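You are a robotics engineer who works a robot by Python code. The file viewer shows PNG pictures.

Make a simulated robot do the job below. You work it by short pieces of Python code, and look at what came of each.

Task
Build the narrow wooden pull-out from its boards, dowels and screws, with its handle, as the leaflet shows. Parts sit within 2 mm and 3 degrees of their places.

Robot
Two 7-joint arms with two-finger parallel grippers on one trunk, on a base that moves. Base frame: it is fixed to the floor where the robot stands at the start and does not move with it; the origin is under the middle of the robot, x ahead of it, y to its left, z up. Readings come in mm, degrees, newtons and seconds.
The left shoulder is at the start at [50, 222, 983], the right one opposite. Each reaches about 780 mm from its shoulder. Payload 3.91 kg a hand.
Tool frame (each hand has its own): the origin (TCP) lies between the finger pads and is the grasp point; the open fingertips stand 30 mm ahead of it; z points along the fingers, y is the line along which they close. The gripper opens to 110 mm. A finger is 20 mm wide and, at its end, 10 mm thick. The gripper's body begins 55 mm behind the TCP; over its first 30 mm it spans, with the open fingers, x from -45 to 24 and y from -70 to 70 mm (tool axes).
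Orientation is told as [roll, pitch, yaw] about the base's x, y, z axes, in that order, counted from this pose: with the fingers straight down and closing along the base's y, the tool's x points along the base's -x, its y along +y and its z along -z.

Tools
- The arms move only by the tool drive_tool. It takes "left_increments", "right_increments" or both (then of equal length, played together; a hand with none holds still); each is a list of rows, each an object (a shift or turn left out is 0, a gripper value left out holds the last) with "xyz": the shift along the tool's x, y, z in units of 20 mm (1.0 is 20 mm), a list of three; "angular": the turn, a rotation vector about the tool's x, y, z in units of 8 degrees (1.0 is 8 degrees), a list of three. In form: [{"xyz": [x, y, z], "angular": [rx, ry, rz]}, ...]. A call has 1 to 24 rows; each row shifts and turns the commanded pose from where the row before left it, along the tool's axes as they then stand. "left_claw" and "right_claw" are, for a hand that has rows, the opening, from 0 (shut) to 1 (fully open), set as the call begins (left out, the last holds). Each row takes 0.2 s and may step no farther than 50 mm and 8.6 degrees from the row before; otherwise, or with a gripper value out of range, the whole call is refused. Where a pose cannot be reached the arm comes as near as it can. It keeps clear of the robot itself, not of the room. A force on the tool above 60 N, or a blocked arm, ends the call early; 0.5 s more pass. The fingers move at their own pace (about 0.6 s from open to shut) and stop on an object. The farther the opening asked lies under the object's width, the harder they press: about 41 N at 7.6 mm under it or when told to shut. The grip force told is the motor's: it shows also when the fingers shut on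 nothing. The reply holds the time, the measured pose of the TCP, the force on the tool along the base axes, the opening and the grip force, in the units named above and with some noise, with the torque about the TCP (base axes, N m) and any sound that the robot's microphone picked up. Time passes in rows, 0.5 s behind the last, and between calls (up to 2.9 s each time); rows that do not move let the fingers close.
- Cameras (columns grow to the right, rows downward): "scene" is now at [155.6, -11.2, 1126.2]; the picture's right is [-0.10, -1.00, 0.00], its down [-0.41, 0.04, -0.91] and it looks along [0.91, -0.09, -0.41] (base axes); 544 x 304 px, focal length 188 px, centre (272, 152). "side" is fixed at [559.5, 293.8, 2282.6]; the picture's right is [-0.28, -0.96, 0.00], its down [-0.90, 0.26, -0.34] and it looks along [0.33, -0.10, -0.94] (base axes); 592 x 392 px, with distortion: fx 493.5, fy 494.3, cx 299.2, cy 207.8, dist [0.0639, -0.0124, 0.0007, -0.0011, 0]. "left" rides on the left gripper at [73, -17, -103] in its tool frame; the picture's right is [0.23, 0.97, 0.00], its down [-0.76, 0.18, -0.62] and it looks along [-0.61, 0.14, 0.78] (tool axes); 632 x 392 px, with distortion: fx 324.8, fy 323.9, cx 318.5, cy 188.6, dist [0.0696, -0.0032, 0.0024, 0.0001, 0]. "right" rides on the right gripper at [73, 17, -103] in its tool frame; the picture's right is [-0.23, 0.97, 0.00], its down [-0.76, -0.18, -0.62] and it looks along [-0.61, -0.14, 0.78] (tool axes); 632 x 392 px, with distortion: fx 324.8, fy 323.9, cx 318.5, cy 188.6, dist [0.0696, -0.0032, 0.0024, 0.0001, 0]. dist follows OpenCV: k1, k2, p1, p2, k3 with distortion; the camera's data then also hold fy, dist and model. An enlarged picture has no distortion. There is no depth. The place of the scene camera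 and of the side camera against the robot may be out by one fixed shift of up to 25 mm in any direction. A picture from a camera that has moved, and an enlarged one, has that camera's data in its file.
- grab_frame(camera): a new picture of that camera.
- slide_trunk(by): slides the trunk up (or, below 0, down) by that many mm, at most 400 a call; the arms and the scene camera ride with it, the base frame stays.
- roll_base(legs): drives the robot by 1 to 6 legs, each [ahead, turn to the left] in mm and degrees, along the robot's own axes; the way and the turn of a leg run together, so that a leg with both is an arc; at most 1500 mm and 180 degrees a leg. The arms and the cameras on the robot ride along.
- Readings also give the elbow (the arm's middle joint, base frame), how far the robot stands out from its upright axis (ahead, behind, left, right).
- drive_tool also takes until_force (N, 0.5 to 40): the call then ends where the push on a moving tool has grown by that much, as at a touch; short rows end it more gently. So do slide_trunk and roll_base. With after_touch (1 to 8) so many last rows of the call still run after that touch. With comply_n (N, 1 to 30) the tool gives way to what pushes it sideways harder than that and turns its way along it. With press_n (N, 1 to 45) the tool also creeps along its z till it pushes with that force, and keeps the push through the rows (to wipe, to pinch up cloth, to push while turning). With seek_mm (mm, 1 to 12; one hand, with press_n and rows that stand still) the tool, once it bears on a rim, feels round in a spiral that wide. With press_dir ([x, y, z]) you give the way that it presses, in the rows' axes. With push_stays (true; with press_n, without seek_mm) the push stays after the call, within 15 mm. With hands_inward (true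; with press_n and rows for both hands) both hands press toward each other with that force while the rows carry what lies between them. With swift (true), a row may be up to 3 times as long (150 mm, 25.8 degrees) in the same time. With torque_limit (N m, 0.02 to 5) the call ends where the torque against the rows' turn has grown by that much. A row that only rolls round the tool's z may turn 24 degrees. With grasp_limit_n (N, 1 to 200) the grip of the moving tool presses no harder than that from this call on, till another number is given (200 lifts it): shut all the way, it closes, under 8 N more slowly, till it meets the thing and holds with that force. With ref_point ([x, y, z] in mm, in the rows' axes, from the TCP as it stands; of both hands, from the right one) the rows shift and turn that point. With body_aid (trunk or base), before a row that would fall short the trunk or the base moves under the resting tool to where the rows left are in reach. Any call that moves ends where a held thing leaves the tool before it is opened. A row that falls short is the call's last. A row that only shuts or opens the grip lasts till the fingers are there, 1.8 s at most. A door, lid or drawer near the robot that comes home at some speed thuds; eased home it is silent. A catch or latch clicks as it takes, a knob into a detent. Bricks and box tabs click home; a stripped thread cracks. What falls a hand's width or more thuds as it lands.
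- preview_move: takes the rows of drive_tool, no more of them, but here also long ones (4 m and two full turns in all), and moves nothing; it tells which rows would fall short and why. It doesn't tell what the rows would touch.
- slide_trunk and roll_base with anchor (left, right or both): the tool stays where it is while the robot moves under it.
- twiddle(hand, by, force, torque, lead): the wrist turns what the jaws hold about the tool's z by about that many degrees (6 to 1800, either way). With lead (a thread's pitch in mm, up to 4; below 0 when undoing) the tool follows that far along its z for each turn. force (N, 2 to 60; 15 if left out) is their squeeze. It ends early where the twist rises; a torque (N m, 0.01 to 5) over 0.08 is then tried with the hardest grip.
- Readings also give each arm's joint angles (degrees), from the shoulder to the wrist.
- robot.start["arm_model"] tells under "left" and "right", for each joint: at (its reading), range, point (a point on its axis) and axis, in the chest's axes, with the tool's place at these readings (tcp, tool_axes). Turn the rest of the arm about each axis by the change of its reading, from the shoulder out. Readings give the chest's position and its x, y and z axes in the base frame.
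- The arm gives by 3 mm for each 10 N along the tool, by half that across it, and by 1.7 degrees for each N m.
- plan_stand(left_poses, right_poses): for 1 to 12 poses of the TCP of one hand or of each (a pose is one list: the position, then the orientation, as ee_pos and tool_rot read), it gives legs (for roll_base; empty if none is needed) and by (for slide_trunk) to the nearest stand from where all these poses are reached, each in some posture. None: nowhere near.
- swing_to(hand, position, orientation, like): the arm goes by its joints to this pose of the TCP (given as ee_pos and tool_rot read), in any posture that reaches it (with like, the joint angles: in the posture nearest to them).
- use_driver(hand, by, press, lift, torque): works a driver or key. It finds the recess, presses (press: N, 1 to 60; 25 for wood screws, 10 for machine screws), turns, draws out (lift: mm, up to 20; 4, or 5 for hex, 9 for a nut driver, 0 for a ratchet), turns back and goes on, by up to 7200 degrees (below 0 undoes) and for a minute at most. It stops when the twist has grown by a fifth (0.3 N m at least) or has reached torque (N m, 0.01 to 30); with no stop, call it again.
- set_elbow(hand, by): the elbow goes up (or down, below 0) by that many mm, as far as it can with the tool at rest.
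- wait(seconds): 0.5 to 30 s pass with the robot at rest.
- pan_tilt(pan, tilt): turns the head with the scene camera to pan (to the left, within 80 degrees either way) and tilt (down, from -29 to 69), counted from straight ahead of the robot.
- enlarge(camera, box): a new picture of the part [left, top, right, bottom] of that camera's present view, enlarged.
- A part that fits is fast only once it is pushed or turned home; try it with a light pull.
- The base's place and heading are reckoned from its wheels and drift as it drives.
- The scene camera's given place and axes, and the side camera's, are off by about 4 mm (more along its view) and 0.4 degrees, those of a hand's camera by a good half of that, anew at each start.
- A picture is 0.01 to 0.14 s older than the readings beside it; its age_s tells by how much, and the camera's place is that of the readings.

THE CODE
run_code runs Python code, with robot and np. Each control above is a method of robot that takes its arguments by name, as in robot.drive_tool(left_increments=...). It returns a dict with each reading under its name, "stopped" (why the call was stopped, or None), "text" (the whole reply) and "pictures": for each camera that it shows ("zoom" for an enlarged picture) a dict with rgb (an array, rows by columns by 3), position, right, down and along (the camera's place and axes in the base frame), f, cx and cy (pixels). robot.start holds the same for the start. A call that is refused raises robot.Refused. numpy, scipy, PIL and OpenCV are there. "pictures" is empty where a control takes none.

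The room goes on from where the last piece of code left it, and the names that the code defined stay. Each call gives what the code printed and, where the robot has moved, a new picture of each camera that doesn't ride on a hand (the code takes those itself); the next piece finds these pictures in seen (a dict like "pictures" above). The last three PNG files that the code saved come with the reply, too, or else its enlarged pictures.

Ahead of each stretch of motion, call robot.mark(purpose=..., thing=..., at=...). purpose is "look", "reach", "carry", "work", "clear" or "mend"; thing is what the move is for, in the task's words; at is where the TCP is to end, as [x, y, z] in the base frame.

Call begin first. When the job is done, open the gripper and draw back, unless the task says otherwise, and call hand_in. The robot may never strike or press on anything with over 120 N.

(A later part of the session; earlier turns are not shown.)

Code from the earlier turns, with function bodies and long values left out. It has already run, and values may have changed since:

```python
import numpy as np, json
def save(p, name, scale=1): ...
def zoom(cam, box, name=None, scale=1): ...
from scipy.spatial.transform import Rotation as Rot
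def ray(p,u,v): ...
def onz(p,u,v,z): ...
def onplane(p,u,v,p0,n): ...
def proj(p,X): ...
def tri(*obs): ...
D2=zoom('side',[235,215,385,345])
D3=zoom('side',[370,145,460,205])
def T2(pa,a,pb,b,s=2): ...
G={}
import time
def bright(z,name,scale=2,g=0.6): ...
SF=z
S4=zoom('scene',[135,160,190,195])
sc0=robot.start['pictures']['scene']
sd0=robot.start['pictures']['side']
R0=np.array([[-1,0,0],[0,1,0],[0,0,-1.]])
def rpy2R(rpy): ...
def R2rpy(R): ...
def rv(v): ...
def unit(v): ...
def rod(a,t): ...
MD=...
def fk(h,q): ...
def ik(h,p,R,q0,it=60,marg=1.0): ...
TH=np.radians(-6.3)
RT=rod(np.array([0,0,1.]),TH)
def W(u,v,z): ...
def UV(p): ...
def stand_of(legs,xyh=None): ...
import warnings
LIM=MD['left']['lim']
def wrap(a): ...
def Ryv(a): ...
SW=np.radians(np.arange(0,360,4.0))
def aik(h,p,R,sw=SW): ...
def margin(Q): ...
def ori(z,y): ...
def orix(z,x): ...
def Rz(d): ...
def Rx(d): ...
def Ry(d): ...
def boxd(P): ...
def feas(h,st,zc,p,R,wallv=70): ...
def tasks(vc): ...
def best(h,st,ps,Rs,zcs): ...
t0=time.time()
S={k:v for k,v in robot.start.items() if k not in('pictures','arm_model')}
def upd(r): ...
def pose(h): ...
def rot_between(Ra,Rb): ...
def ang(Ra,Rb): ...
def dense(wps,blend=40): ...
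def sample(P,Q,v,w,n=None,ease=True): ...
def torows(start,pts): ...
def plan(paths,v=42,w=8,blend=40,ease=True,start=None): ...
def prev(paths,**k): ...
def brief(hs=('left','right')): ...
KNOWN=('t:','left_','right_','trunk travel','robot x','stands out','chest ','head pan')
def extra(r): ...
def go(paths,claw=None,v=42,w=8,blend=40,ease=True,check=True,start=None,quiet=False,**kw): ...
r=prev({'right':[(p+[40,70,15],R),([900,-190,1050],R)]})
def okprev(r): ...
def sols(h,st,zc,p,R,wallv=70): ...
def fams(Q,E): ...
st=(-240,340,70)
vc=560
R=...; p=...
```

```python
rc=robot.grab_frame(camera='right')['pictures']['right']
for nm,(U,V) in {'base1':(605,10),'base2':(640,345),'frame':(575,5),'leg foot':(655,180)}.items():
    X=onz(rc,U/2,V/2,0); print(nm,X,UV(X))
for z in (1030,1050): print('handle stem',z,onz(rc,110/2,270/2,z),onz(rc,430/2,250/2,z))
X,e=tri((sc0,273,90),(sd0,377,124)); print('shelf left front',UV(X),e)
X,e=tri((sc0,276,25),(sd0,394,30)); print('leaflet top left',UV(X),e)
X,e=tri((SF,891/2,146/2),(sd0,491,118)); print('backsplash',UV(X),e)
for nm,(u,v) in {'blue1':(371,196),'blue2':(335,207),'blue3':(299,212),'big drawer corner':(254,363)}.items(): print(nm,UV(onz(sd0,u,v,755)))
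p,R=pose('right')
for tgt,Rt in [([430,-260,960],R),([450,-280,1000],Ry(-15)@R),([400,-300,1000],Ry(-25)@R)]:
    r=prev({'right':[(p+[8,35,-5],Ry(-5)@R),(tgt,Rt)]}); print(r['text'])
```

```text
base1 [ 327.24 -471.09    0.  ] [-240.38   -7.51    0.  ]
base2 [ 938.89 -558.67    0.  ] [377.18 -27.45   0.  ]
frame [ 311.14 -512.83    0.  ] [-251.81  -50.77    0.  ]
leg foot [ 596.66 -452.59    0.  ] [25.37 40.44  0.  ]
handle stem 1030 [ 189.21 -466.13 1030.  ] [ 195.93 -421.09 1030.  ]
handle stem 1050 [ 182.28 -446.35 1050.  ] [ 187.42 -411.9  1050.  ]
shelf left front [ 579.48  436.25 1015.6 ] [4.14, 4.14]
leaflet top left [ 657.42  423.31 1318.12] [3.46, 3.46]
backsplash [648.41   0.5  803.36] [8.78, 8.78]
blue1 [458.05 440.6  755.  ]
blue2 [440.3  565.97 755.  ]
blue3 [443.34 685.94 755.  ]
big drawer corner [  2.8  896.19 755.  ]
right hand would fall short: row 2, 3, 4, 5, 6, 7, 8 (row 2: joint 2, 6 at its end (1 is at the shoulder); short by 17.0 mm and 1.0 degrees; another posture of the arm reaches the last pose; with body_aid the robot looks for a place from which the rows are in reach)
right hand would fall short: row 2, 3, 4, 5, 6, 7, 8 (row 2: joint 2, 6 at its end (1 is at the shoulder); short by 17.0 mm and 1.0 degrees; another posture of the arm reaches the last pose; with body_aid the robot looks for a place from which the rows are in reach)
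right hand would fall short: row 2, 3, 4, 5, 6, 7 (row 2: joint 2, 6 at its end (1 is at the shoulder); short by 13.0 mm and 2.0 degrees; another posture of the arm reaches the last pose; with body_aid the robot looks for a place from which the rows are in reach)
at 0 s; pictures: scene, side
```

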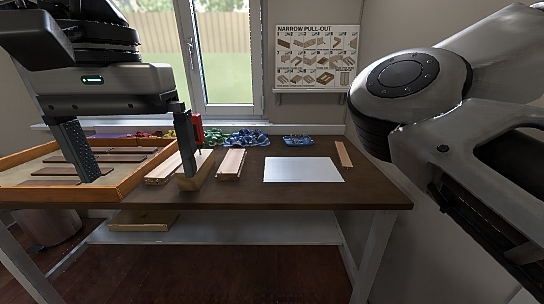

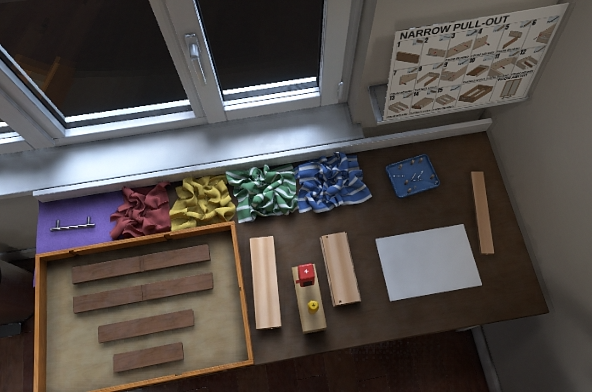

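```python
p,R=pose('right')
c={'a':[(p+[15,20,-5],Ry(-5)@R),([330,-340,930],Ry(-15)@R),([420,-300,880],Ry(-20)@R)],
   'b':[(p+[25,22,0],Ry(-12)@R),([360,-345,1000],Ry(-40)@R),([480,-300,1000],Ry(-60)@R)],
   'c':[(p+[25,22,-5],Ry(-8)@R),([400,-345,980],Ry(-20)@R)],
   'd':[(p+[25,22,-5],Ry(-8)@R),([450,-345,960],Ry(-20)@R),([520,-300,930],Ry(-20)@R)],
   'e':[(p+[25,22,-5],Ry(-8)@R),([380,-350,960],Ry(-10)@R),([450,-330,900],R)]}
for k,wp in c.items():
    r=prev({'right':wp},blend=15); print(k,r['text'][:200])
```

```text
a right hand would fall short: row 3, 4, 5, 6, 7, 8 (row 3: joint 2, 6 at its end (1 is at the shoulder); short by 41.0 mm and 3.0 degrees; another posture of the arm reaches the last pose; with body_ai
b right hand would fall short: row 3, 4, 5, 6, 7, 8, 9, 10 (row 3: joint 2, 6 at its end (1 is at the shoulder); short by 5.0 mm and 1.0 degrees; another posture of the arm reaches the last pose; with b
c right hand would fall short: row 3, 4, 5, 6, 7 (row 3: joint 2, 6 at its end (1 is at the shoulder); short by 21.0 mm and 2.0 degrees; another posture of the arm reaches the last pose; with body_aid t
d right hand would fall short: row 3, 4, 5, 6, 7, 8, 9, 10 (row 3: joint 2, 6 at its end (1 is at the shoulder); short by 28.0 mm and 2.0 degrees; another posture of the arm reaches the last pose; with 
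e right hand would fall short: row 3, 4, 5, 6, 7, 8 (row 3: joint 2, 6 at its end (1 is at the shoulder); short by 37.0 mm and 1.0 degrees; another posture of the arm reaches the last pose; with body_ai
at 0 s; pictures: scene, side
```

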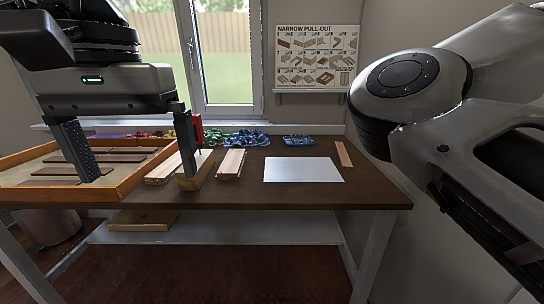

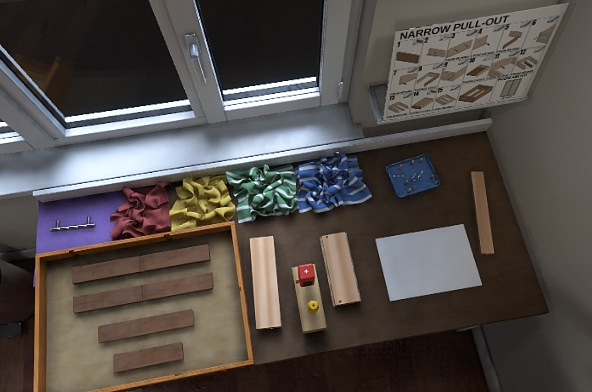

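```python
robot.mark(purpose='reach',thing='back board on top of the front board',at=[float(x) for x in W(231,598,900)])
r=upd(robot.slide_trunk(by=200)); extra(r); print(r['stopped'],S['chest position'])
r=upd(robot.roll_base(legs=[[0,10],[275,0],[150,74]])); extra(r); print(r['stopped'])
def base():
    x,y,h=S['robot x, y, heading']; u=UV([x,y,0]); print('base uvpsi',u[:2],round(h-np.degrees(TH),1),'chest',S['chest position'],'stands out',S['stands out'],'trunk',S['trunk travel left (down, up)'])
base(); brief()
```

```text
None [-0.2, 0.1, 1181.7]
None
base uvpsi [-267.49  620.39] 90.7 chest [370.1, 153.5, 1181.2] stands out [429.0, 293.0, 439.0, 470.0] trunk [-424.0, 58.0]
left: uvz [-397.35  999.23 1207.7 ] z_ax [ 0.  0. -1.] x_ax [ 0.02 -1.    0.  ] F [0.57 0.26 0.7 ] T [-0.03 -0.01  0.  ] w 110.2 g 0.0
    q [112.5, 34.0, -76.4, 99.4, -65.7, 111.5, -107.6] elbow [-645.35  900.82 1287.9 ]
right: uvz [ 130.59  857.51 1211.4 ] z_ax [ 0.  0. -1.] x_ax [ 0.02 -1.    0.  ] F [-0.83 -0.7  -0.3 ] T [ 0.04 -0.03  0.  ] w 110.1 g 0.0
    q [105.4, -15.0, 54.9, 117.7, 55.8, 114.9, 64.7] elbow [-110.1   948.95 1270.  ]
at 9 s; pictures: scene, side
```

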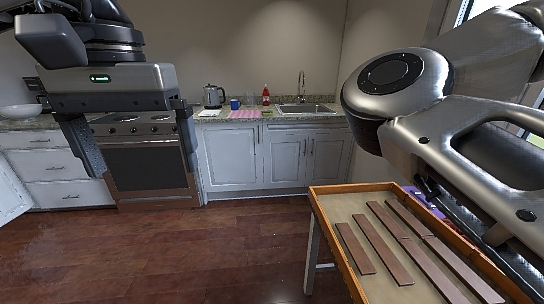

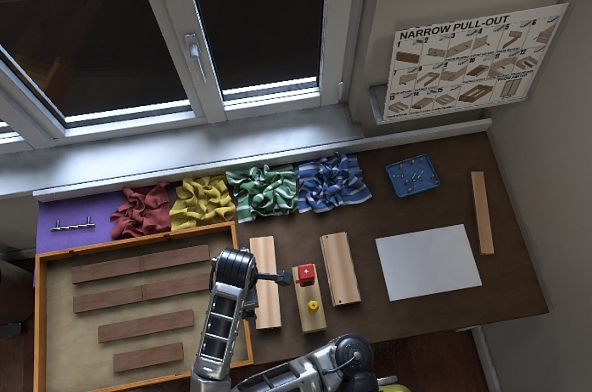

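```python
def chest():
    return np.array(S['chest position'],float), np.array(S['chest axes'],float).T
def TR(R): return RT@R
def solsnow(h,p,R,dz=0):
    o,C=chest(); o=o+[0,0,dz]; Q,E,Wp=aik(h,C.T@(p-o),C.T@R)
    if not len(Q): return Q,E
    ok=(boxd(E)>40)
    return Q[ok],np.array([UV(C@e+o) for e in E[ok]])
def fkw(h,q):
    o,C=chest(); x,R,P,A=fk(h,q); return C@x+o,C@R,P@C.T+o
def simswing(h,q1,n=9):
    q0=np.array(S[h+'_joint angles'])
    for t in np.linspace(0,1,n):
        x,R,P=fkw(h,q0+(q1-q0)*t); print(round(t,2),'tcp',UV(x).round(),'z',(RT.T@R[:,2]).round(2),'wrist',UV(P[5]).round(),'elbow',UV(P[3]).round())
print(chest())
print(UV(fkw('right',S['right_joint angles'])[0]))
Q,E=solsnow('right',W(260,590,960),TR(R0)); print(fams(Q,E))
print(Q[Q[:,5]>0][::4].round(),E[Q[:,5]>0][::4].round())
def cam(h,name=None,scale=2):
    p=robot.grab_frame(camera=h)['pictures'][h]
    if name: save(p,name,scale)
    return p
c=cam('right','a.png')
z=zoom('side',[280,250,340,340],'b.png',2)
```

```text
(array([ 370.1,  153.5, 1181.2]), array([[ 0.09, -1.  , -0.  ],
       [ 1.  ,  0.09,  0.  ],
       [-0.  , -0.  ,  1.  ]]))
[ 129.94  858.27 1211.37]
n=28 m=22 q=[147.  44.  78. 122.  68.  44. 109.] E=[ 176.  780. 1350.]
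      n=17 m=14 q=[-52. 133. -96. 122.  79.  58. 104.] E=[ 182.  825. 1299.]
      n=28 m=22 q=[ 147.   44.   78.  122. -112.  -44.  -71.] E=[ 176.  780. 1350.]
      n=15 m=14 q=[ -52.  133.  -96.  122. -101.  -58.  -76.] E=[ 182.  825. 1299.]
[[ 170.   40.   73.  122.   46.   29.  125.]
 [ 152.   44.   77.  122.   65.   41.  111.]
 [ 133.   46.   83.  122.   77.   55.  105.]
 [ 112.   47.   89.  122.   85.   69.  102.]
 [  92.   47.   96.  122.   93.   83.  102.]
 [  73.   44.  102.  122.  100.   97.  103.]
 [  54.   41.  106.  122.  108.  111.  107.]
 [  10.  145. -109.  122.    2.   22.  163.]
 [  -6.  141. -108.  122.   40.   27.  130.]
 [ -24.  137. -104.  122.   61.   38.  113.]
 [ -43.  134.  -99.  122.   74.   51.  106.]
 [ -62.  133.  -93.  122.   83.   65.  103.]] [[ 161.  708. 1394.]
 [ 173.  767. 1361.]
 [ 181.  815. 1313.]
 [ 184.  849. 1253.]
 [ 182.  865. 1187.]
 [ 174.  864. 1118.]
 [ 162.  844. 1054.]
 [ 140.  626. 1410.]
 [ 157.  692. 1400.]
 [ 170.  753. 1371.]
 [ 180.  804. 1326.]
 [ 184.  842. 1269.]]
at 9 s; pictures: a.png, b.png
```

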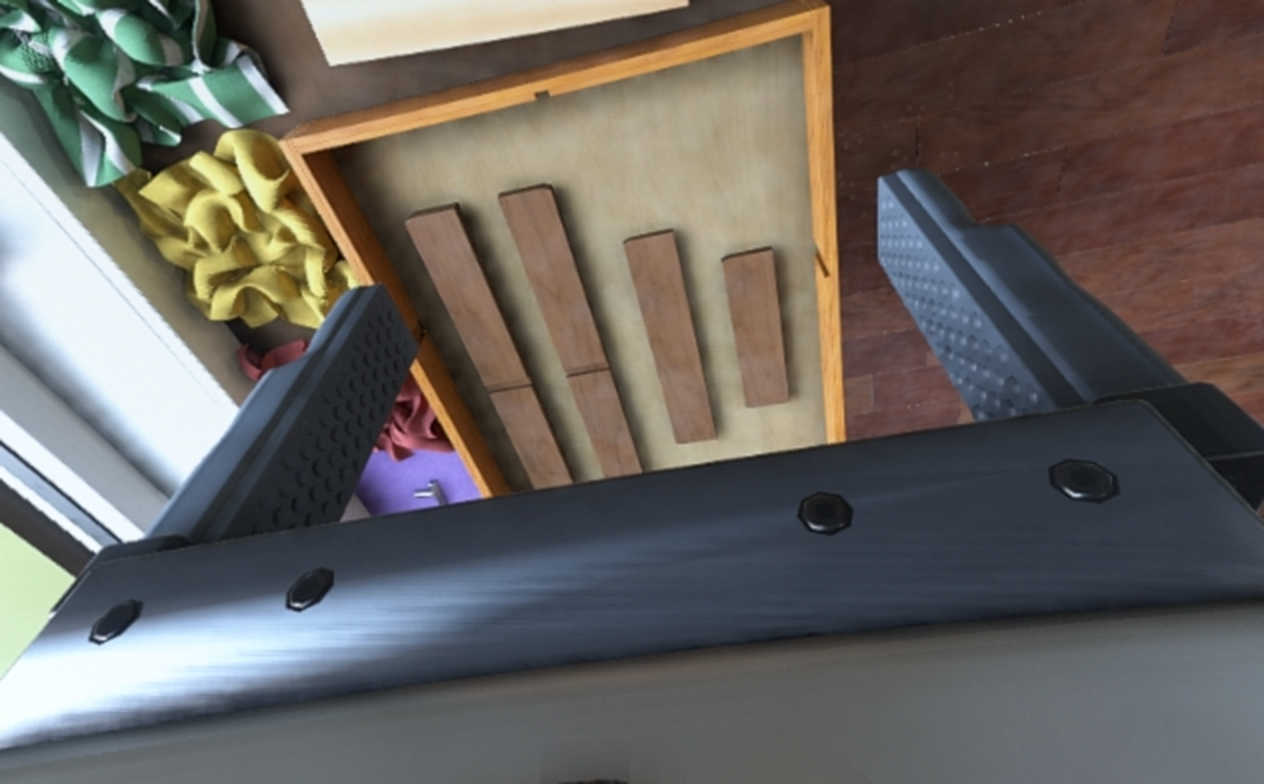

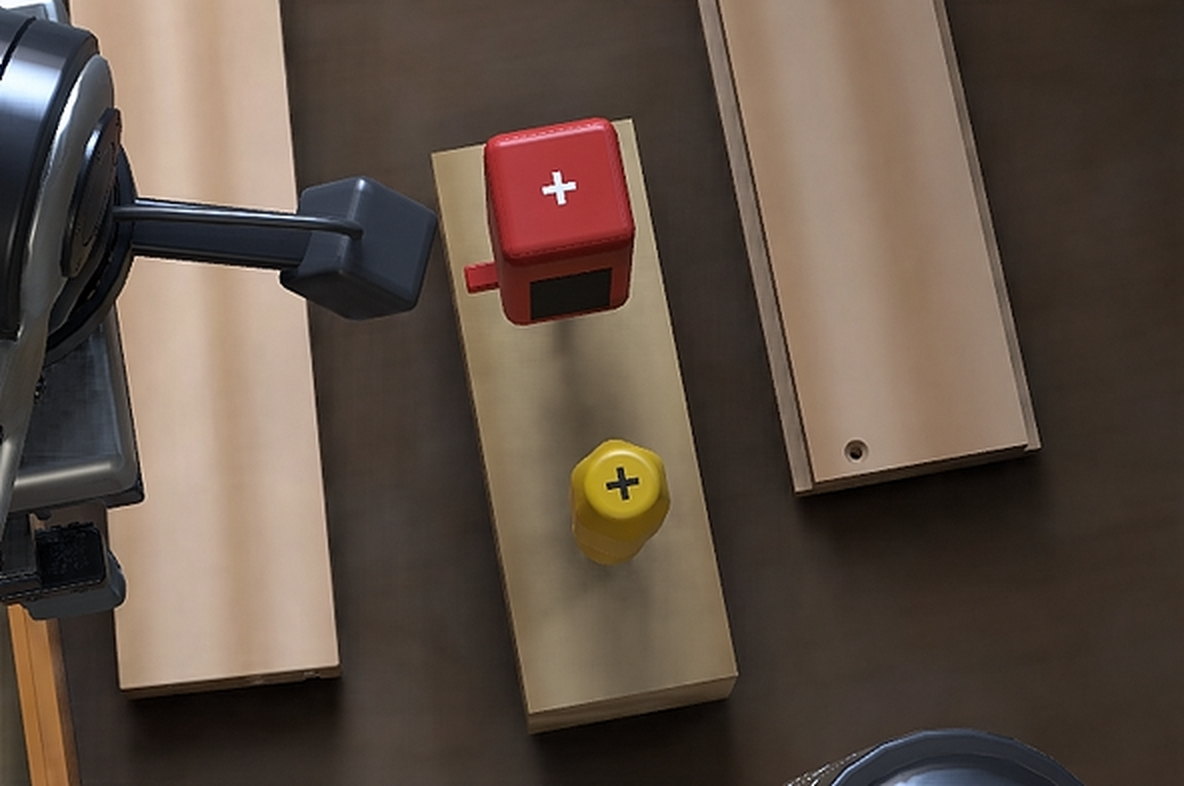

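```python
def mark(purpose,thing,p): robot.mark(purpose=purpose,thing=thing,at=[float(x) for x in p])
mark('reach','back board',W(250,597,795))
go({'right':[(W(200,700,1130),TR(Rz(35)@R0)),(W(195,592,1030),TR(R0))]},claw={'right':100})
A1=cam('right','a.png')
```

```text
>> right joints allow a turn about the tool's z of: [80.0, -300.0]
right: uvz [ 195.03  591.88 1030.6 ] z_ax [-0.01  0.   -1.  ] x_ax [-1.    0.    0.01] F [-0.11 -0.82  0.3 ] T [ 0.01  0.04 -0.02] w 99.9 g 0.0
    q [112.7, 39.5, 73.2, 136.1, 76.2, 79.0, 94.2] elbow [ 157.57  872.86 1269.  ]
at 12 s; pictures: scene, side, a.png
```

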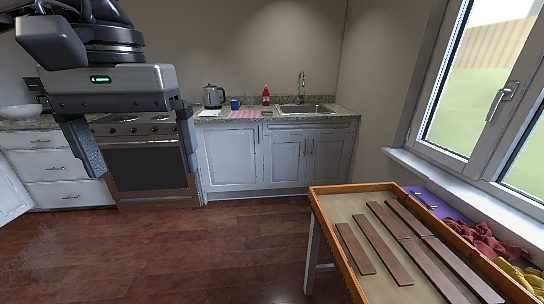

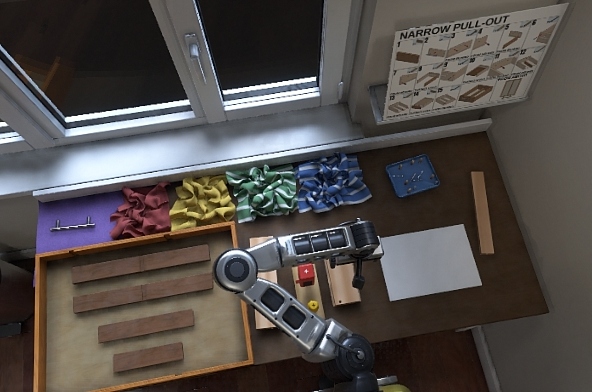

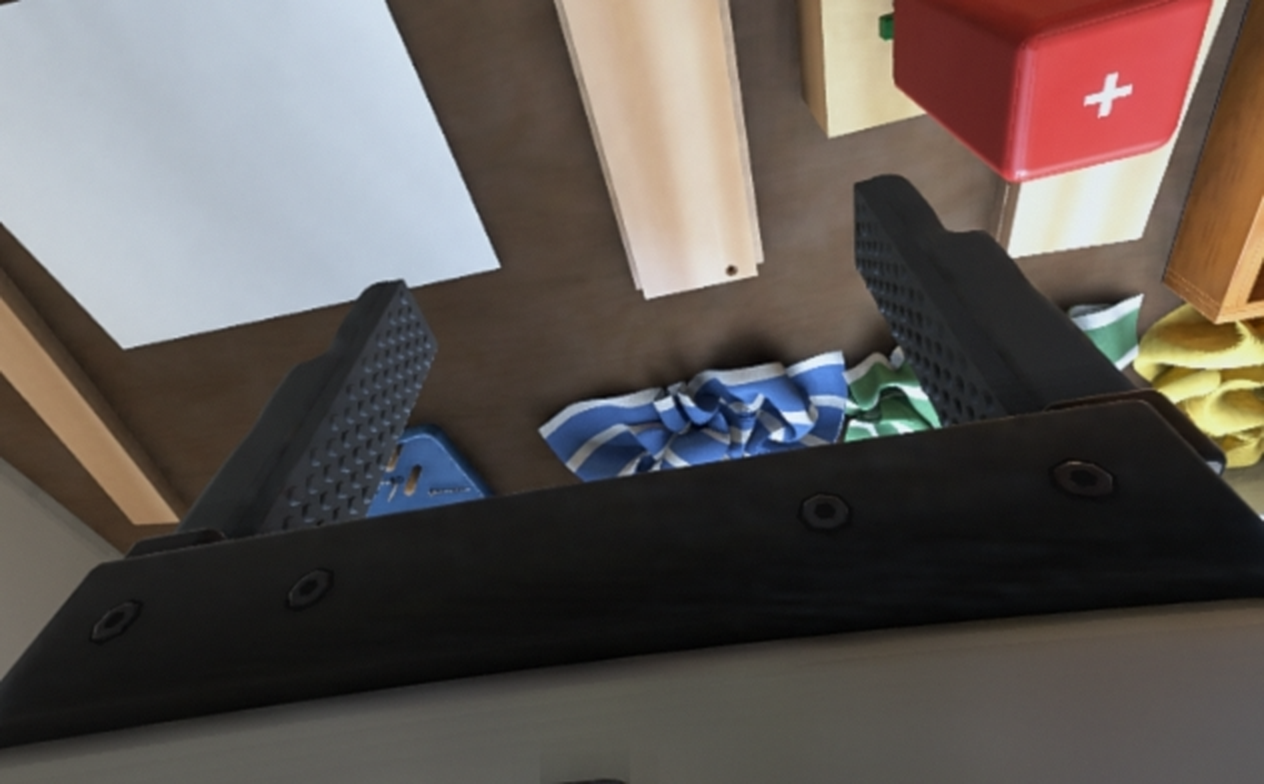

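```python
KNOWN=KNOWN+('right joints allow','left joints allow')
for nm,(U,V,z) in {'back far left':(757,275,780),'back far right':(646,299,780),'hole far':(731.5,270,780),'sheet far left':(500,267,753),'sheet far right':(122,349,753),'block far right':(829,138,820),'side far right':(1010,258,780),'side far left':(1142,238,780)}.items():
    print(nm,UV(onz(A1,U/2,V/2,z)), UV(G[nm]) if nm in G else '')
X,e=tri((A1,1108/2,95/2),(D2,569/2,343/2)); print('driver top',UV(X),e)
for z in (960,970,980,990): print(z,UV(onz(A1,1108/2,95/2,z)),UV(onz(D2,569/2,343/2,z)))
A1z=zoom('right',[290,95,410,170],'a.png',2)
```

```text
back far left [331.89 635.06 780.  ] [341.57 636.11 778.58]
back far right [332.91 564.73 780.  ] [342.03 560.66 778.86]
hole far [324.8  620.31 780.  ] [334.54 619.82 778.34]
sheet far left [303.27 473.41 753.  ] [309.21 465.27 752.52]
sheet far right [306.56 197.   753.  ] [313.45 172.86 751.04]
block far right [242.77 673.3  820.  ] [247.19 676.93 818.82]
side far right [355.66 781.35 780.  ] 
side far left [359.79 850.4  780.  ] 
driver top [196.1  708.94 962.38] [1.94, 1.94]
960 [195.13 710.65 960.  ] [198.52 708.22 960.  ]
970 [190.91 704.8  970.  ] [196.32 708.75 970.  ]
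980 [186.69 698.96 980.  ] [194.11 709.28 980.  ]
990 [182.47 693.11 990.  ] [191.9  709.81 990.  ]
at 12 s; pictures: a.png
```

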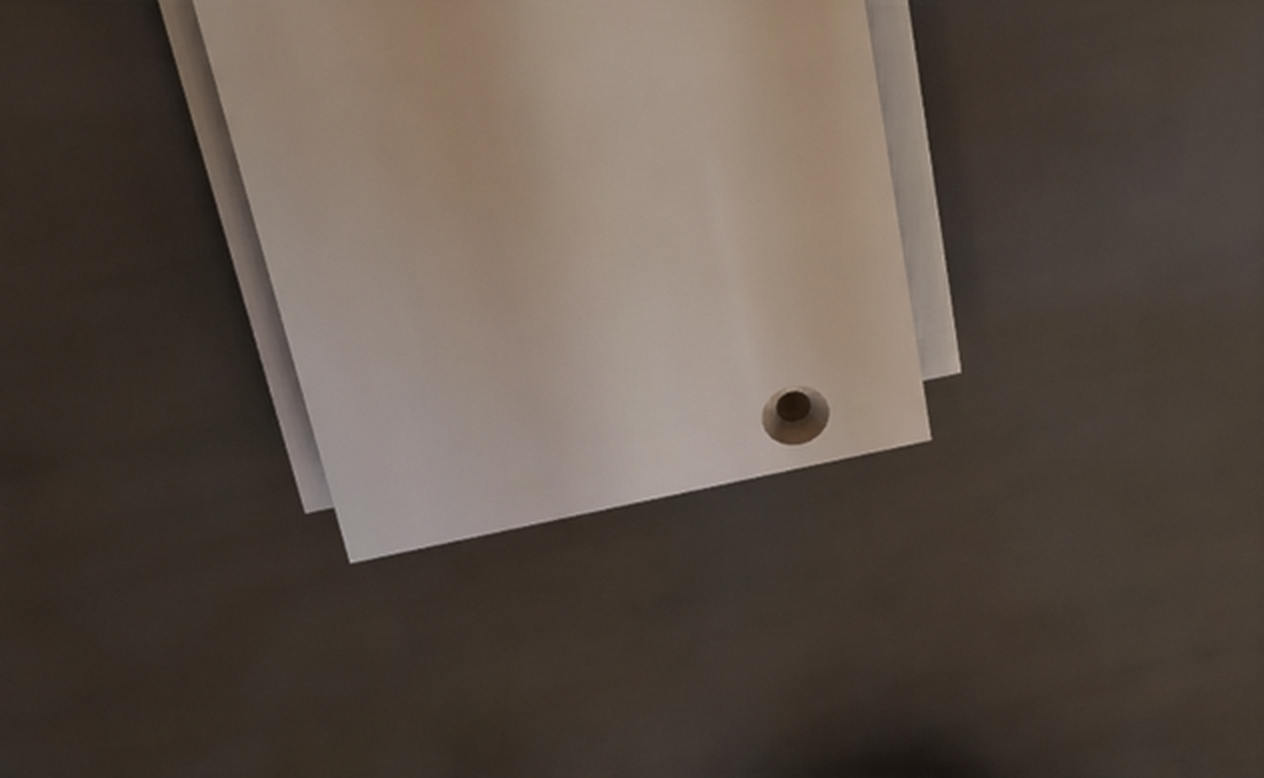

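```python
go({'right':[W(265,592,900)]})
A2=cam('right','a.png')
def zoomat(camn,X,half,name=None,scale=2,base=None):
    p=base if base is not None else robot.grab_frame(camera=camn)['pictures'][camn]
    u,v=proj(p,X); H,Wd=p['rgb'].shape[:2]; hw=half; hh=half*H/Wd
    u=np.clip(u,hw,Wd-hw); v=np.clip(v,hh,H-hh)
    return zoom(camn,[float(u-hw),float(v-hh),float(u+hw),float(v+hh)],name,scale)
A2z=zoomat('right',W(340,595,758),95,'b.png')
```

```text
right: uvz [267.27 591.8  900.8 ] z_ax [-0.  0. -1.] x_ax [-1.  0.  0.] F [-0.28 -0.23 -0.1 ] T [0.05 0.03 0.04] w 99.9 g 0.0
    q [112.2, 52.7, 101.0, 118.2, 91.1, 58.5, 101.2] elbow [ 200.32  828.28 1239.5 ]
at 14 s; pictures: scene, side, a.png, b.png
```

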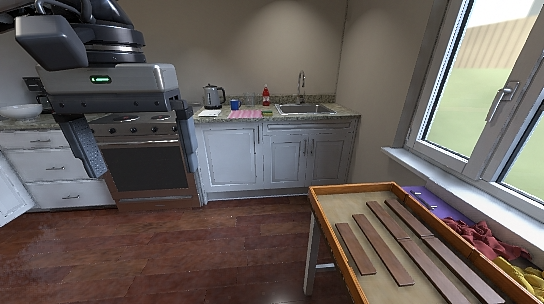

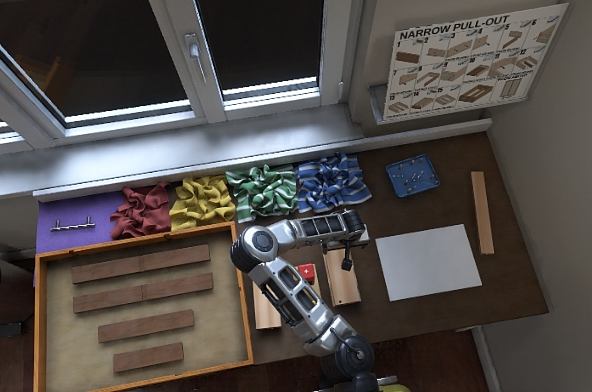

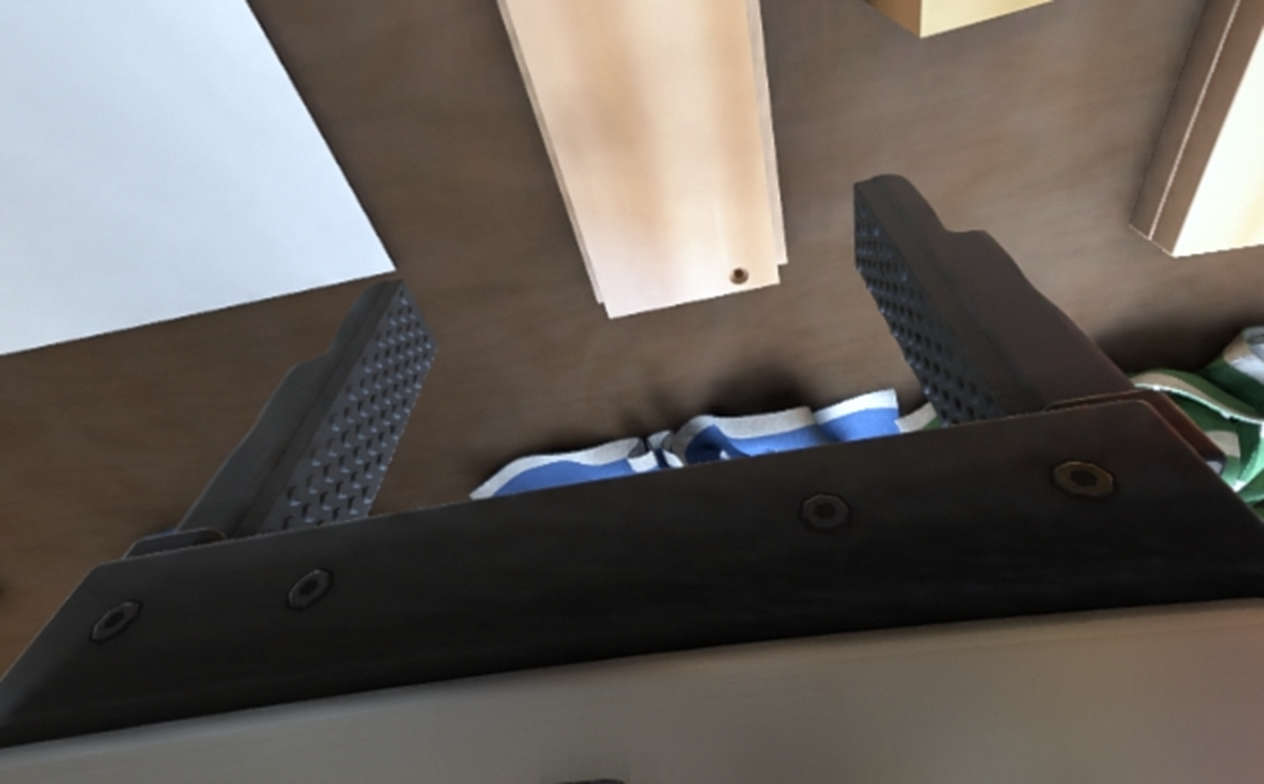

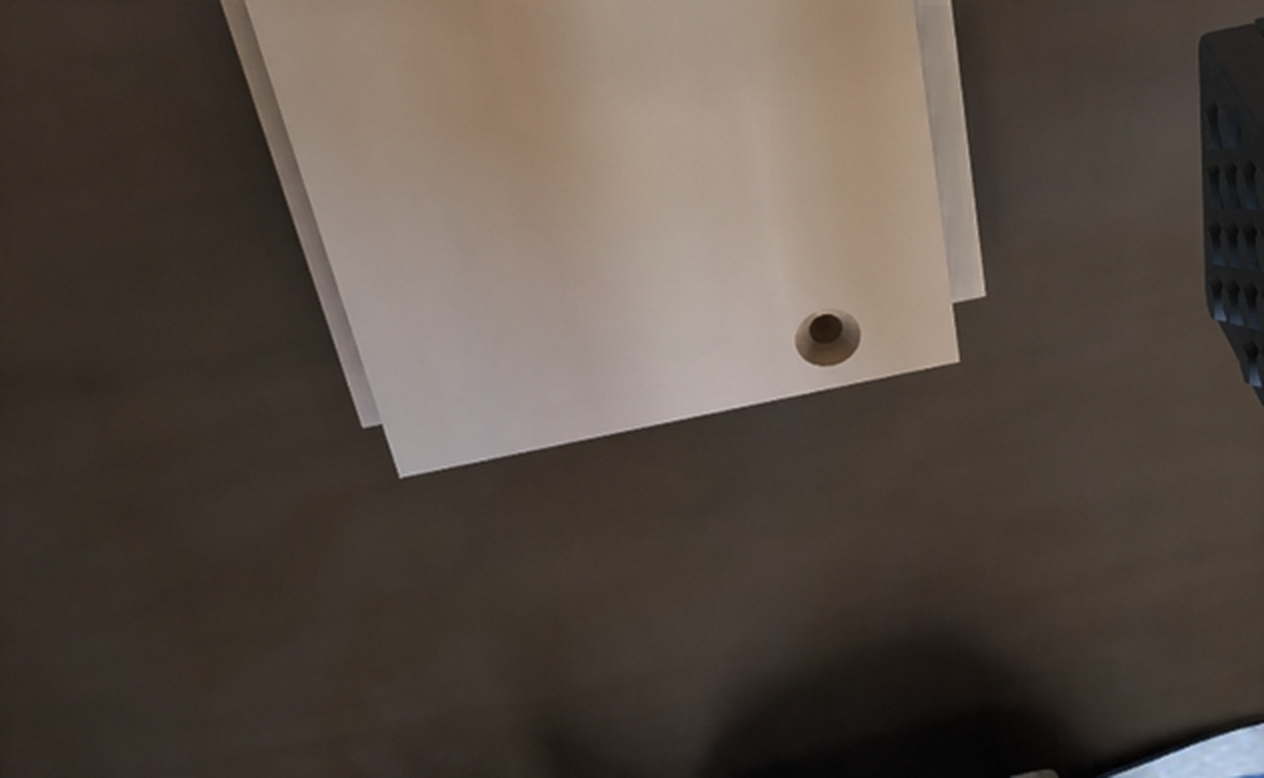

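```python
for nm,a,b in [('sheet far left',(500,267),(396,271)),('block far right',(829,138),(920,37)),('side far right',(1010,258),(1173,256))]:
    X,e=T2(A1,a,A2,b); print(nm,UV(X),e)
for nm,a,b in [('back far left',(931,440),(959,361)),('back far right',(351,563),(400,477)),('front far left',(961,372),(985,296)),('front far right',(305,513),(362,428)),('hole',(795.5,415),(827.5,337.5))]:
    X,e=T2(A1z,a,A2z,b); print(nm,UV(X),e)
for z in (754,756,758,760,762):
    a=[UV(onz(A1z,U/2,V/2,z)) for U,V in [(931,440),(351,563)]]; b=[UV(onz(A2z,U/2,V/2,z)) for U,V in [(959,361),(400,477)]]
    f=[UV(onz(A2z,U/2,V/2,z-15)) for U,V in [(985,296),(362,428)]]
    print(z,np.linalg.norm(a[0]-a[1]).round(2),np.linalg.norm(b[0]-b[1]).round(2),np.linalg.norm(f[0]-f[1]).round(2),a,b)
z=758
print([UV(onz(A2,U/2,V/2,z)) for U,V in [(746,0),(779,282),(510,0),(610,319)]])
```

```text
sheet far left [314.56 465.41 731.1 ] [0.78, 0.78]
block far right [250.87 677.58 798.62] [0.17, 0.17]
side far right [372.13 793.49 755.09] [0.01, 0.01]
back far left [339.84 636.25 766.98] [0.2, 0.2]
back far right [342.35 562.57 764.23] [0.26, 0.26]
front far left [341.71 642.52 748.99] [0.3, 0.3]
front far right [343.22 556.34 748.12] [0.36, 0.36]
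hole [324.16 619.94 781.6 ] [0.23, 0.23]
754 76.09 76.98 89.29 [array([347.35, 637.32, 754.  ]), array([348.15, 561.23, 754.  ])] [array([348.07, 637.6 , 754.  ]), array([349.  , 560.63, 754.  ])]
756 75.69 76.37 88.61 [array([346.16, 637.17, 756.  ]), array([346.96, 561.48, 756.  ])] [array([346.84, 637.38, 756.  ]), array([347.76, 561.02, 756.  ])]
758 75.29 75.75 87.94 [array([344.97, 637.02, 758.  ]), array([345.77, 561.73, 758.  ])] [array([345.6 , 637.16, 758.  ]), array([346.51, 561.41, 758.  ])]
760 74.89 75.14 87.27 [array([343.78, 636.87, 760.  ]), array([344.58, 561.98, 760.  ])] [array([344.36, 636.93, 760.  ]), array([345.27, 561.8 , 760.  ])]
762 74.49 74.52 86.59 [array([342.6 , 636.72, 762.  ]), array([343.39, 562.23, 762.  ])] [array([343.13, 636.71, 762.  ]), array([344.03, 562.19, 762.  ])]
[array([237.44, 635.85, 758.  ]), array([345.28, 637.18, 758.  ]), array([220.11, 560.95, 758.  ]), array([347.15, 561.44, 758.  ])]
at 14 s; pictures: none, as the robot has not moved
```

```python
for nm,(U,V) in {'near left':(395,697),'near right':(910,535),'far right':(735,125),'far left':(212,290)}.items(): print('tray',nm,UV(onz(D3,U/2,V/2,757)))
Rg=TR(Rz(0.45)@R0)
go({'right':[(W(252,598.5,830),Rg),(W(250,598.5,788),Rg)]},claw={'right':96},v=30)
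go({'right':[(W(250,598.5,778),Rg)]},v=5,until_force=6)
def grip(h,w,rows=3,**kw):
    r=upd(robot.drive_tool(**{h+'_increments':[{}]*rows,h+'_claw':float(w/110)},**kw)); extra(r)
    if r['stopped']: print('STOPPED',r['stopped'])
    brief([h]); return r
grip('right',0,1)
```

```text
tray near left [433.18 349.45 757.  ]
tray near right [453.88 209.55 757.  ]
tray far right [573.86 223.68 757.  ]
tray far left [551.07 369.02 757.  ]
right: uvz [247.81 599.51 787.2 ] z_ax [ 0.01  0.   -1.  ] x_ax [-1.   -0.01 -0.01] F [-0.01  0.1  -0.3 ] T [-0.03 -0.02  0.05] w 96.2 g 0.0
    q [111.1, 67.5, 124.0, 111.1, 105.4, 37.4, 86.8] elbow [ 236.53  768.19 1209.6 ]
right: uvz [249.82 599.53 777.  ] z_ax [-0.01 -0.   -1.  ] x_ax [-1.   -0.01  0.01] F [ 0.46 -0.55  0.1 ] T [ 0.05  0.03 -0.02] w 96.2 g 0.0
    q [110.9, 69.5, 125.6, 109.0, 104.1, 35.7, 87.3] elbow [ 237.41  762.05 1203.6 ]
right: uvz [249.81 599.63 776.8 ] z_ax [-0.01  0.   -1.  ] x_ax [-1.   -0.01  0.01] F [-0.62  1.04  1.1 ] T [ 0.14 -0.38  0.  ] w 74.4 g 40.9
    q [110.9, 69.6, 125.6, 109.0, 104.0, 36.0, 87.3] elbow [ 236.34  763.55 1206.5 ]
at 18 s; pictures: scene, side
```

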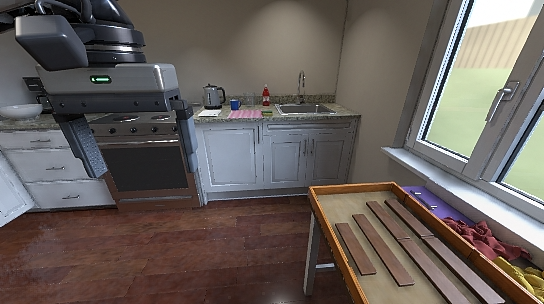

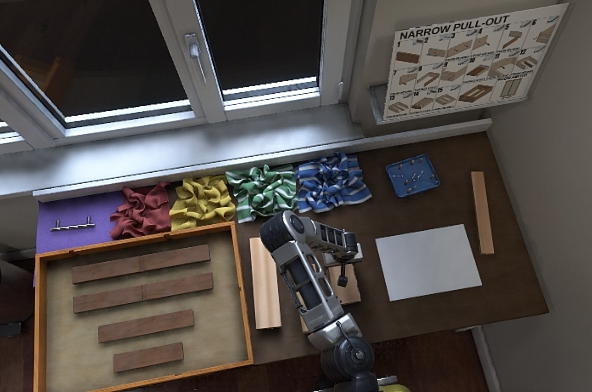

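```python
mark('carry','back board (off the front board)',W(376,440,762))
Rb=TR(Rz(90.45)@R0)
go({'right':[(W(250,599,830),Rg),(W(330,500,835),TR(Rz(60)@R0)),(W(376,440,815),Rb),(W(376,440,772),Rb)]},blend=25)
c=cam('right','a.png')
```

```text
right: uvz [376.6  436.26 772.3 ] z_ax [ 0.   -0.01 -1.  ] x_ax [-0.   -1.    0.01] F [-0.76  0.52 -1.8 ] T [ 0.02 -0.03  0.01] w 74.4 g 41.0
    q [113.4, 99.6, 114.4, 59.2, 64.6, 47.9, 31.1] elbow [ 248.    615.13 1146.  ]
at 21 s; pictures: scene, side, a.png
```

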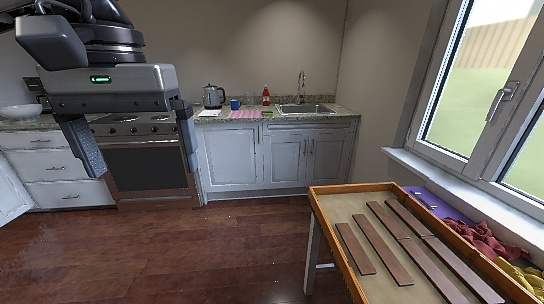

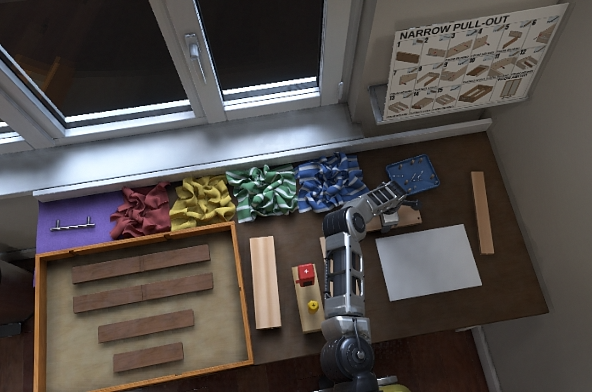

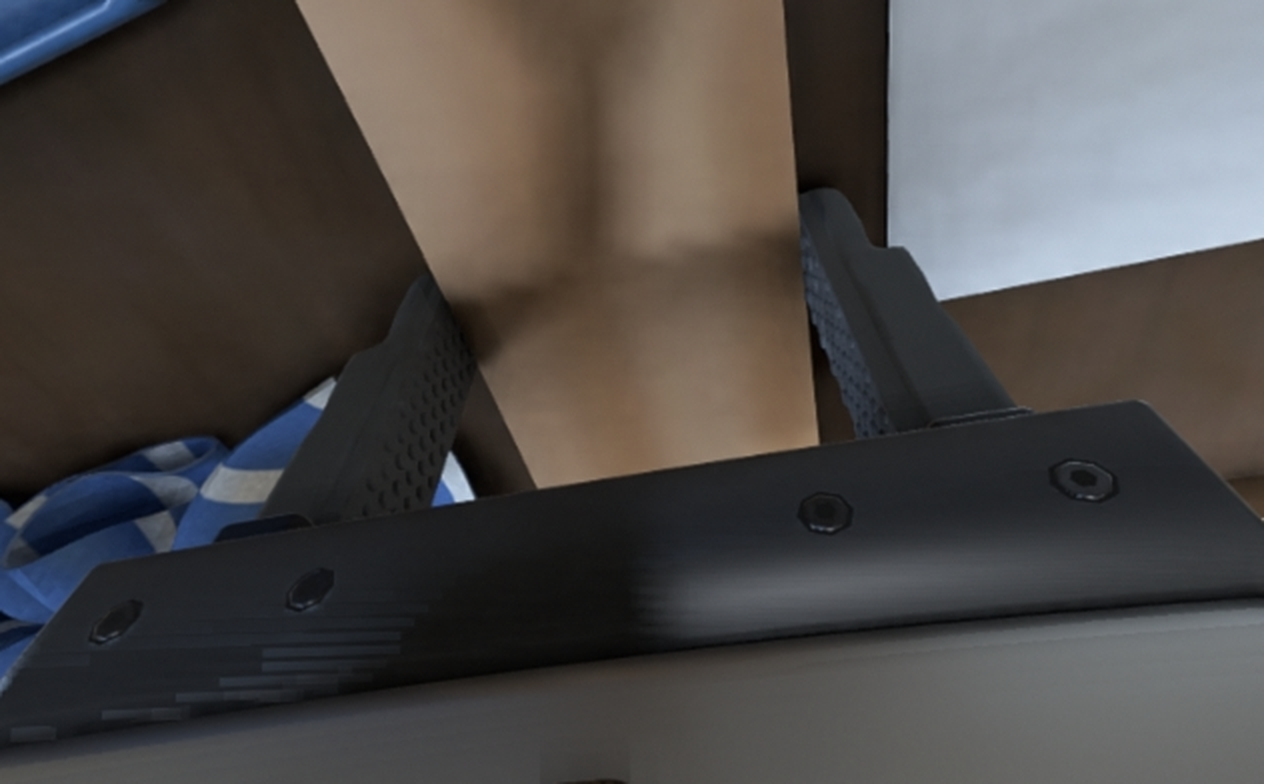

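```python
p,R=pose('right')
go({'right':[(p-[0,0,14],Rb)]},v=3,until_force=4,ease=False)
mark('clear','back board',p+[0,0,60])
grip('right',86,1)
mark('reach','front board',W(250,599,762))
p,R=pose('right')
go({'right':[p+[0,0,70],(W(290,560,890),TR(Rz(25)@R0)),(W(240,598,880),Rg)]},blend=25)
A3=cam('right','a.png')
z=zoom('side',[300,215,420,320],'b.png')
```

```text
right: uvz [377.07 437.52 761.8 ] z_ax [ 0. -0. -1.] x_ax [ 0.02 -1.    0.  ] F [-0.19  0.78  1.6 ] T [-0.01  0.07 -0.14] w 74.4 g 40.8
    q [115.6, 101.1, 114.6, 57.5, 62.0, 46.3, 31.7] elbow [ 246.36  611.73 1143.4 ]
right: uvz [376.12 438.82 760.8 ] z_ax [-0.  0. -1.] x_ax [ 0.01 -1.   -0.  ] F [-0.21  0.08 -0.2 ] T [ 0.   -0.01 -0.04] w 86.5 g 0.1
    q [115.7, 101.5, 114.7, 56.9, 62.0, 46.8, 31.7] elbow [ 244.94  609.06 1142.6 ]
right: uvz [240.06 596.85 877.9 ] z_ax [-0.   -0.01 -1.  ] x_ax [-1.   -0.01  0.  ] F [ 0.81 -0.01  0.1 ] T [-0.02  0.03  0.01] w 86.5 g 0.0
    q [107.3, 52.4, 108.4, 122.9, 99.0, 57.0, 94.2] elbow [ 199.55  839.77 1227.7 ]
at 26 s; pictures: scene, side, a.png, b.png
```

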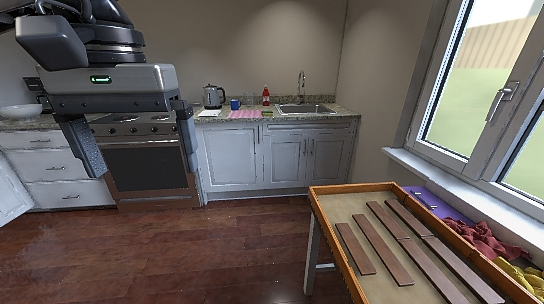

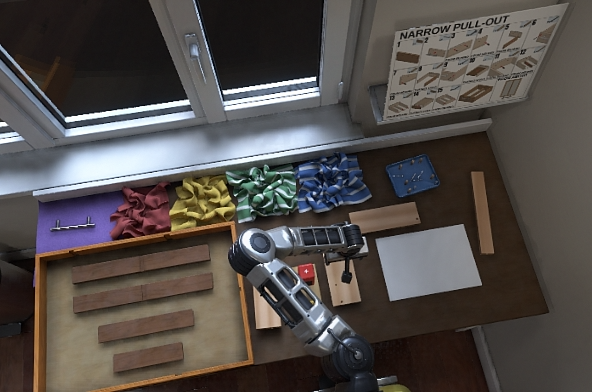

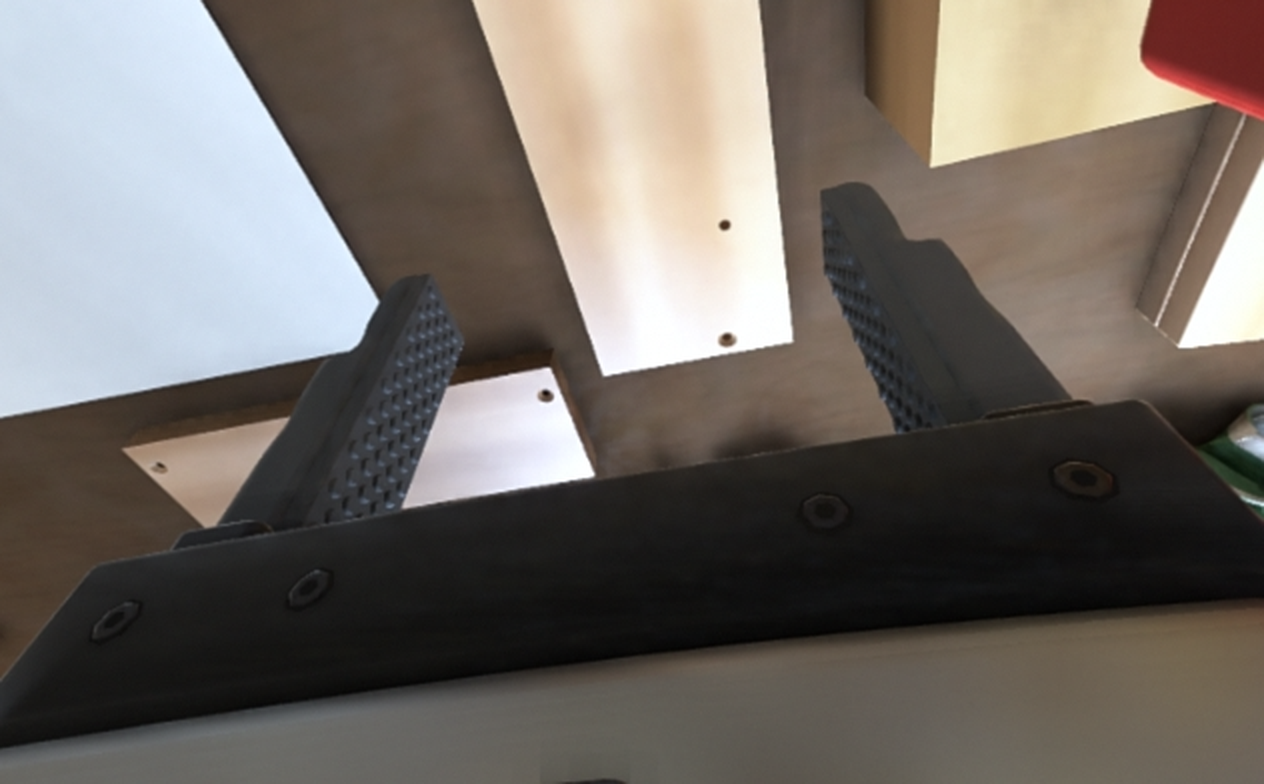

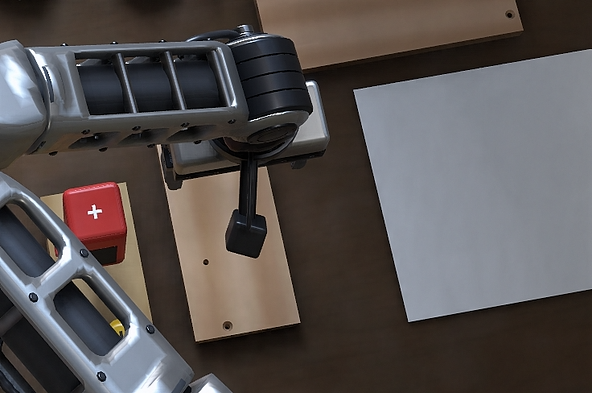

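```python
A3z=zoom('right',[270,95,430,194],'a.png',2)
```

```text
at 26 s; pictures: a.png
```

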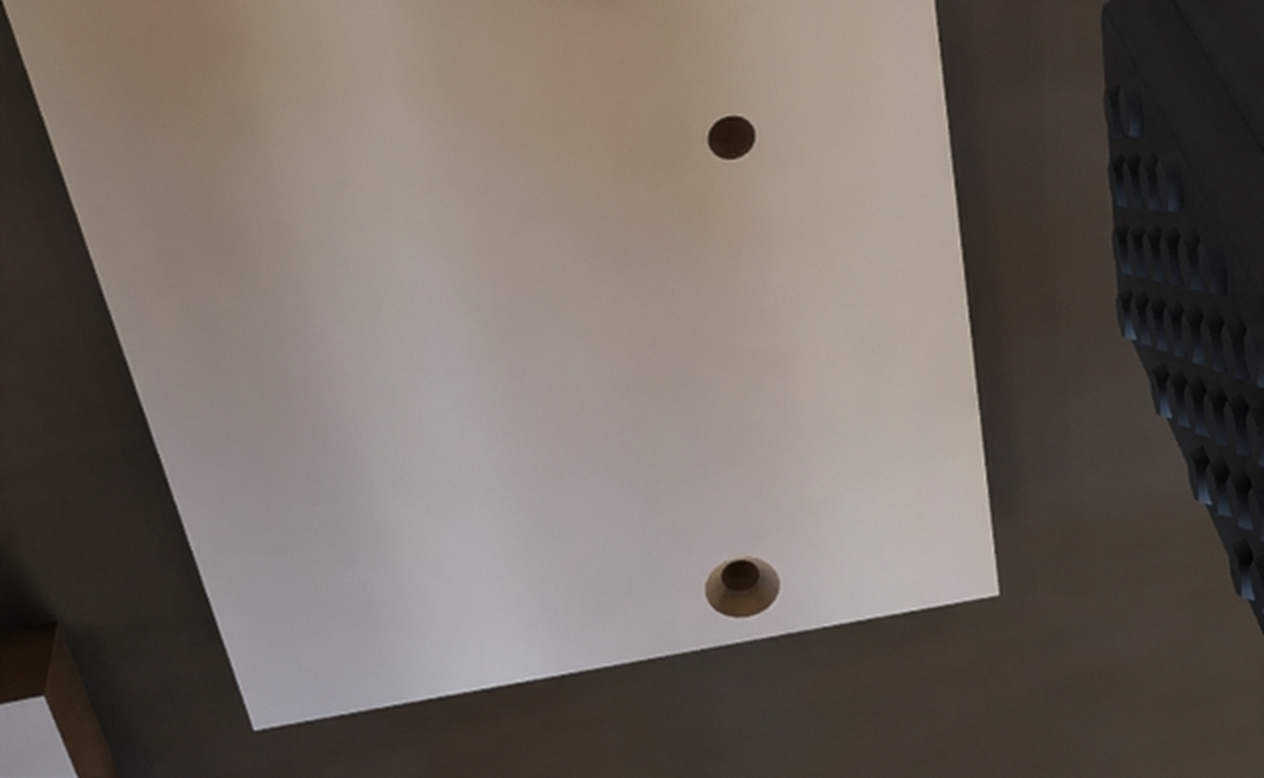

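```python
def PZ(p,U,V,z,s=2): return UV(onz(p,U/s,V/s,z))
z=745
tl=PZ(A3z,999,595,z); br=PZ(A3z,254,730,z); t2=PZ(A3z,936,0,z); b2=PZ(A3z,5,0,z)
print(tl,br,t2,b2,np.linalg.norm(tl-br))
ex=unit(tl-t2); ey=unit(br-tl)
for nm,(U,V) in {'handle hole':(731.5,137),'csk':(742.5,586.5),'hL':(707.5,138),'hR':(755.5,136),'cL':(705,588),'cR':(780,585)}.items():
    X=PZ(A3z,U,V,z); print(nm,X,'from end',((tl-X)@ex).round(2),'from top',((X-tl)@ey).round(2))
print(np.degrees(np.arctan2(ex[1],ex[0])), ex@ey)
# back's hole
z=760; tl=PZ(A2z,959,361,z); br=PZ(A2z,400,477,z); X=PZ(A2z,827.5,337.5,z); print('back hole',tl-X)
# side end features, in its end plane
sl=G['side near left']; sr=G['side near right']; e=unit(sr-sl); n=np.cross(e,[0,0,1.])
o=onplane(S4,219/2,298/2,sl,n)
for nm,(U,V) in {'tr':(575,311),'bl':(241,363),'pilot':(299,331),'dowel':(443,338),'dl':(420,337),'dr':(466,339),'g1':(521,345),'g2':(545,346),'g3':(531,372),'g4':(554,373),'br':(591,375)}.items():
    X=onplane(S4,U/2,V/2,sl,n)-o; print(nm,(X@e).round(1),X[2].round(1))
```

```text
[344.38 643.13 745.  ] [345.31 555.82 745.  ] [272.44 642.35 745.  ] [253.11 554.83 745.  ] 87.31405762122536
handle hole [282.33 621.23 745.  ] from end 62.28 from top 21.24
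csk [337.01 614.96 745.  ] from end 7.67 from top 28.09
hL [281.92 618.88 745.  ] from end 62.71 from top 23.58
hR [282.74 623.58 745.  ] from end 61.85 from top 18.89
cL [336.31 610.8  745.  ] from end 8.41 from top 32.25
cR [337.71 619.12 745.  ] from end 6.92 from top 23.94
0.6188668241337832 -0.00011383842683854593
back hole [ 7.3  16.16  0.  ]
tr 74.8 0.5
bl -0.0 -15.4
pilot 14.8 -7.1
dowel 45.1 -7.3
dl 40.3 -7.3
dr 49.9 -7.3
g1 61.2 -8.1
g2 66.3 -8.1
g3 61.7 -14.5
g4 66.5 -14.5
br 74.2 -14.6
at 26 s; pictures: none, as the robot has not moved
```

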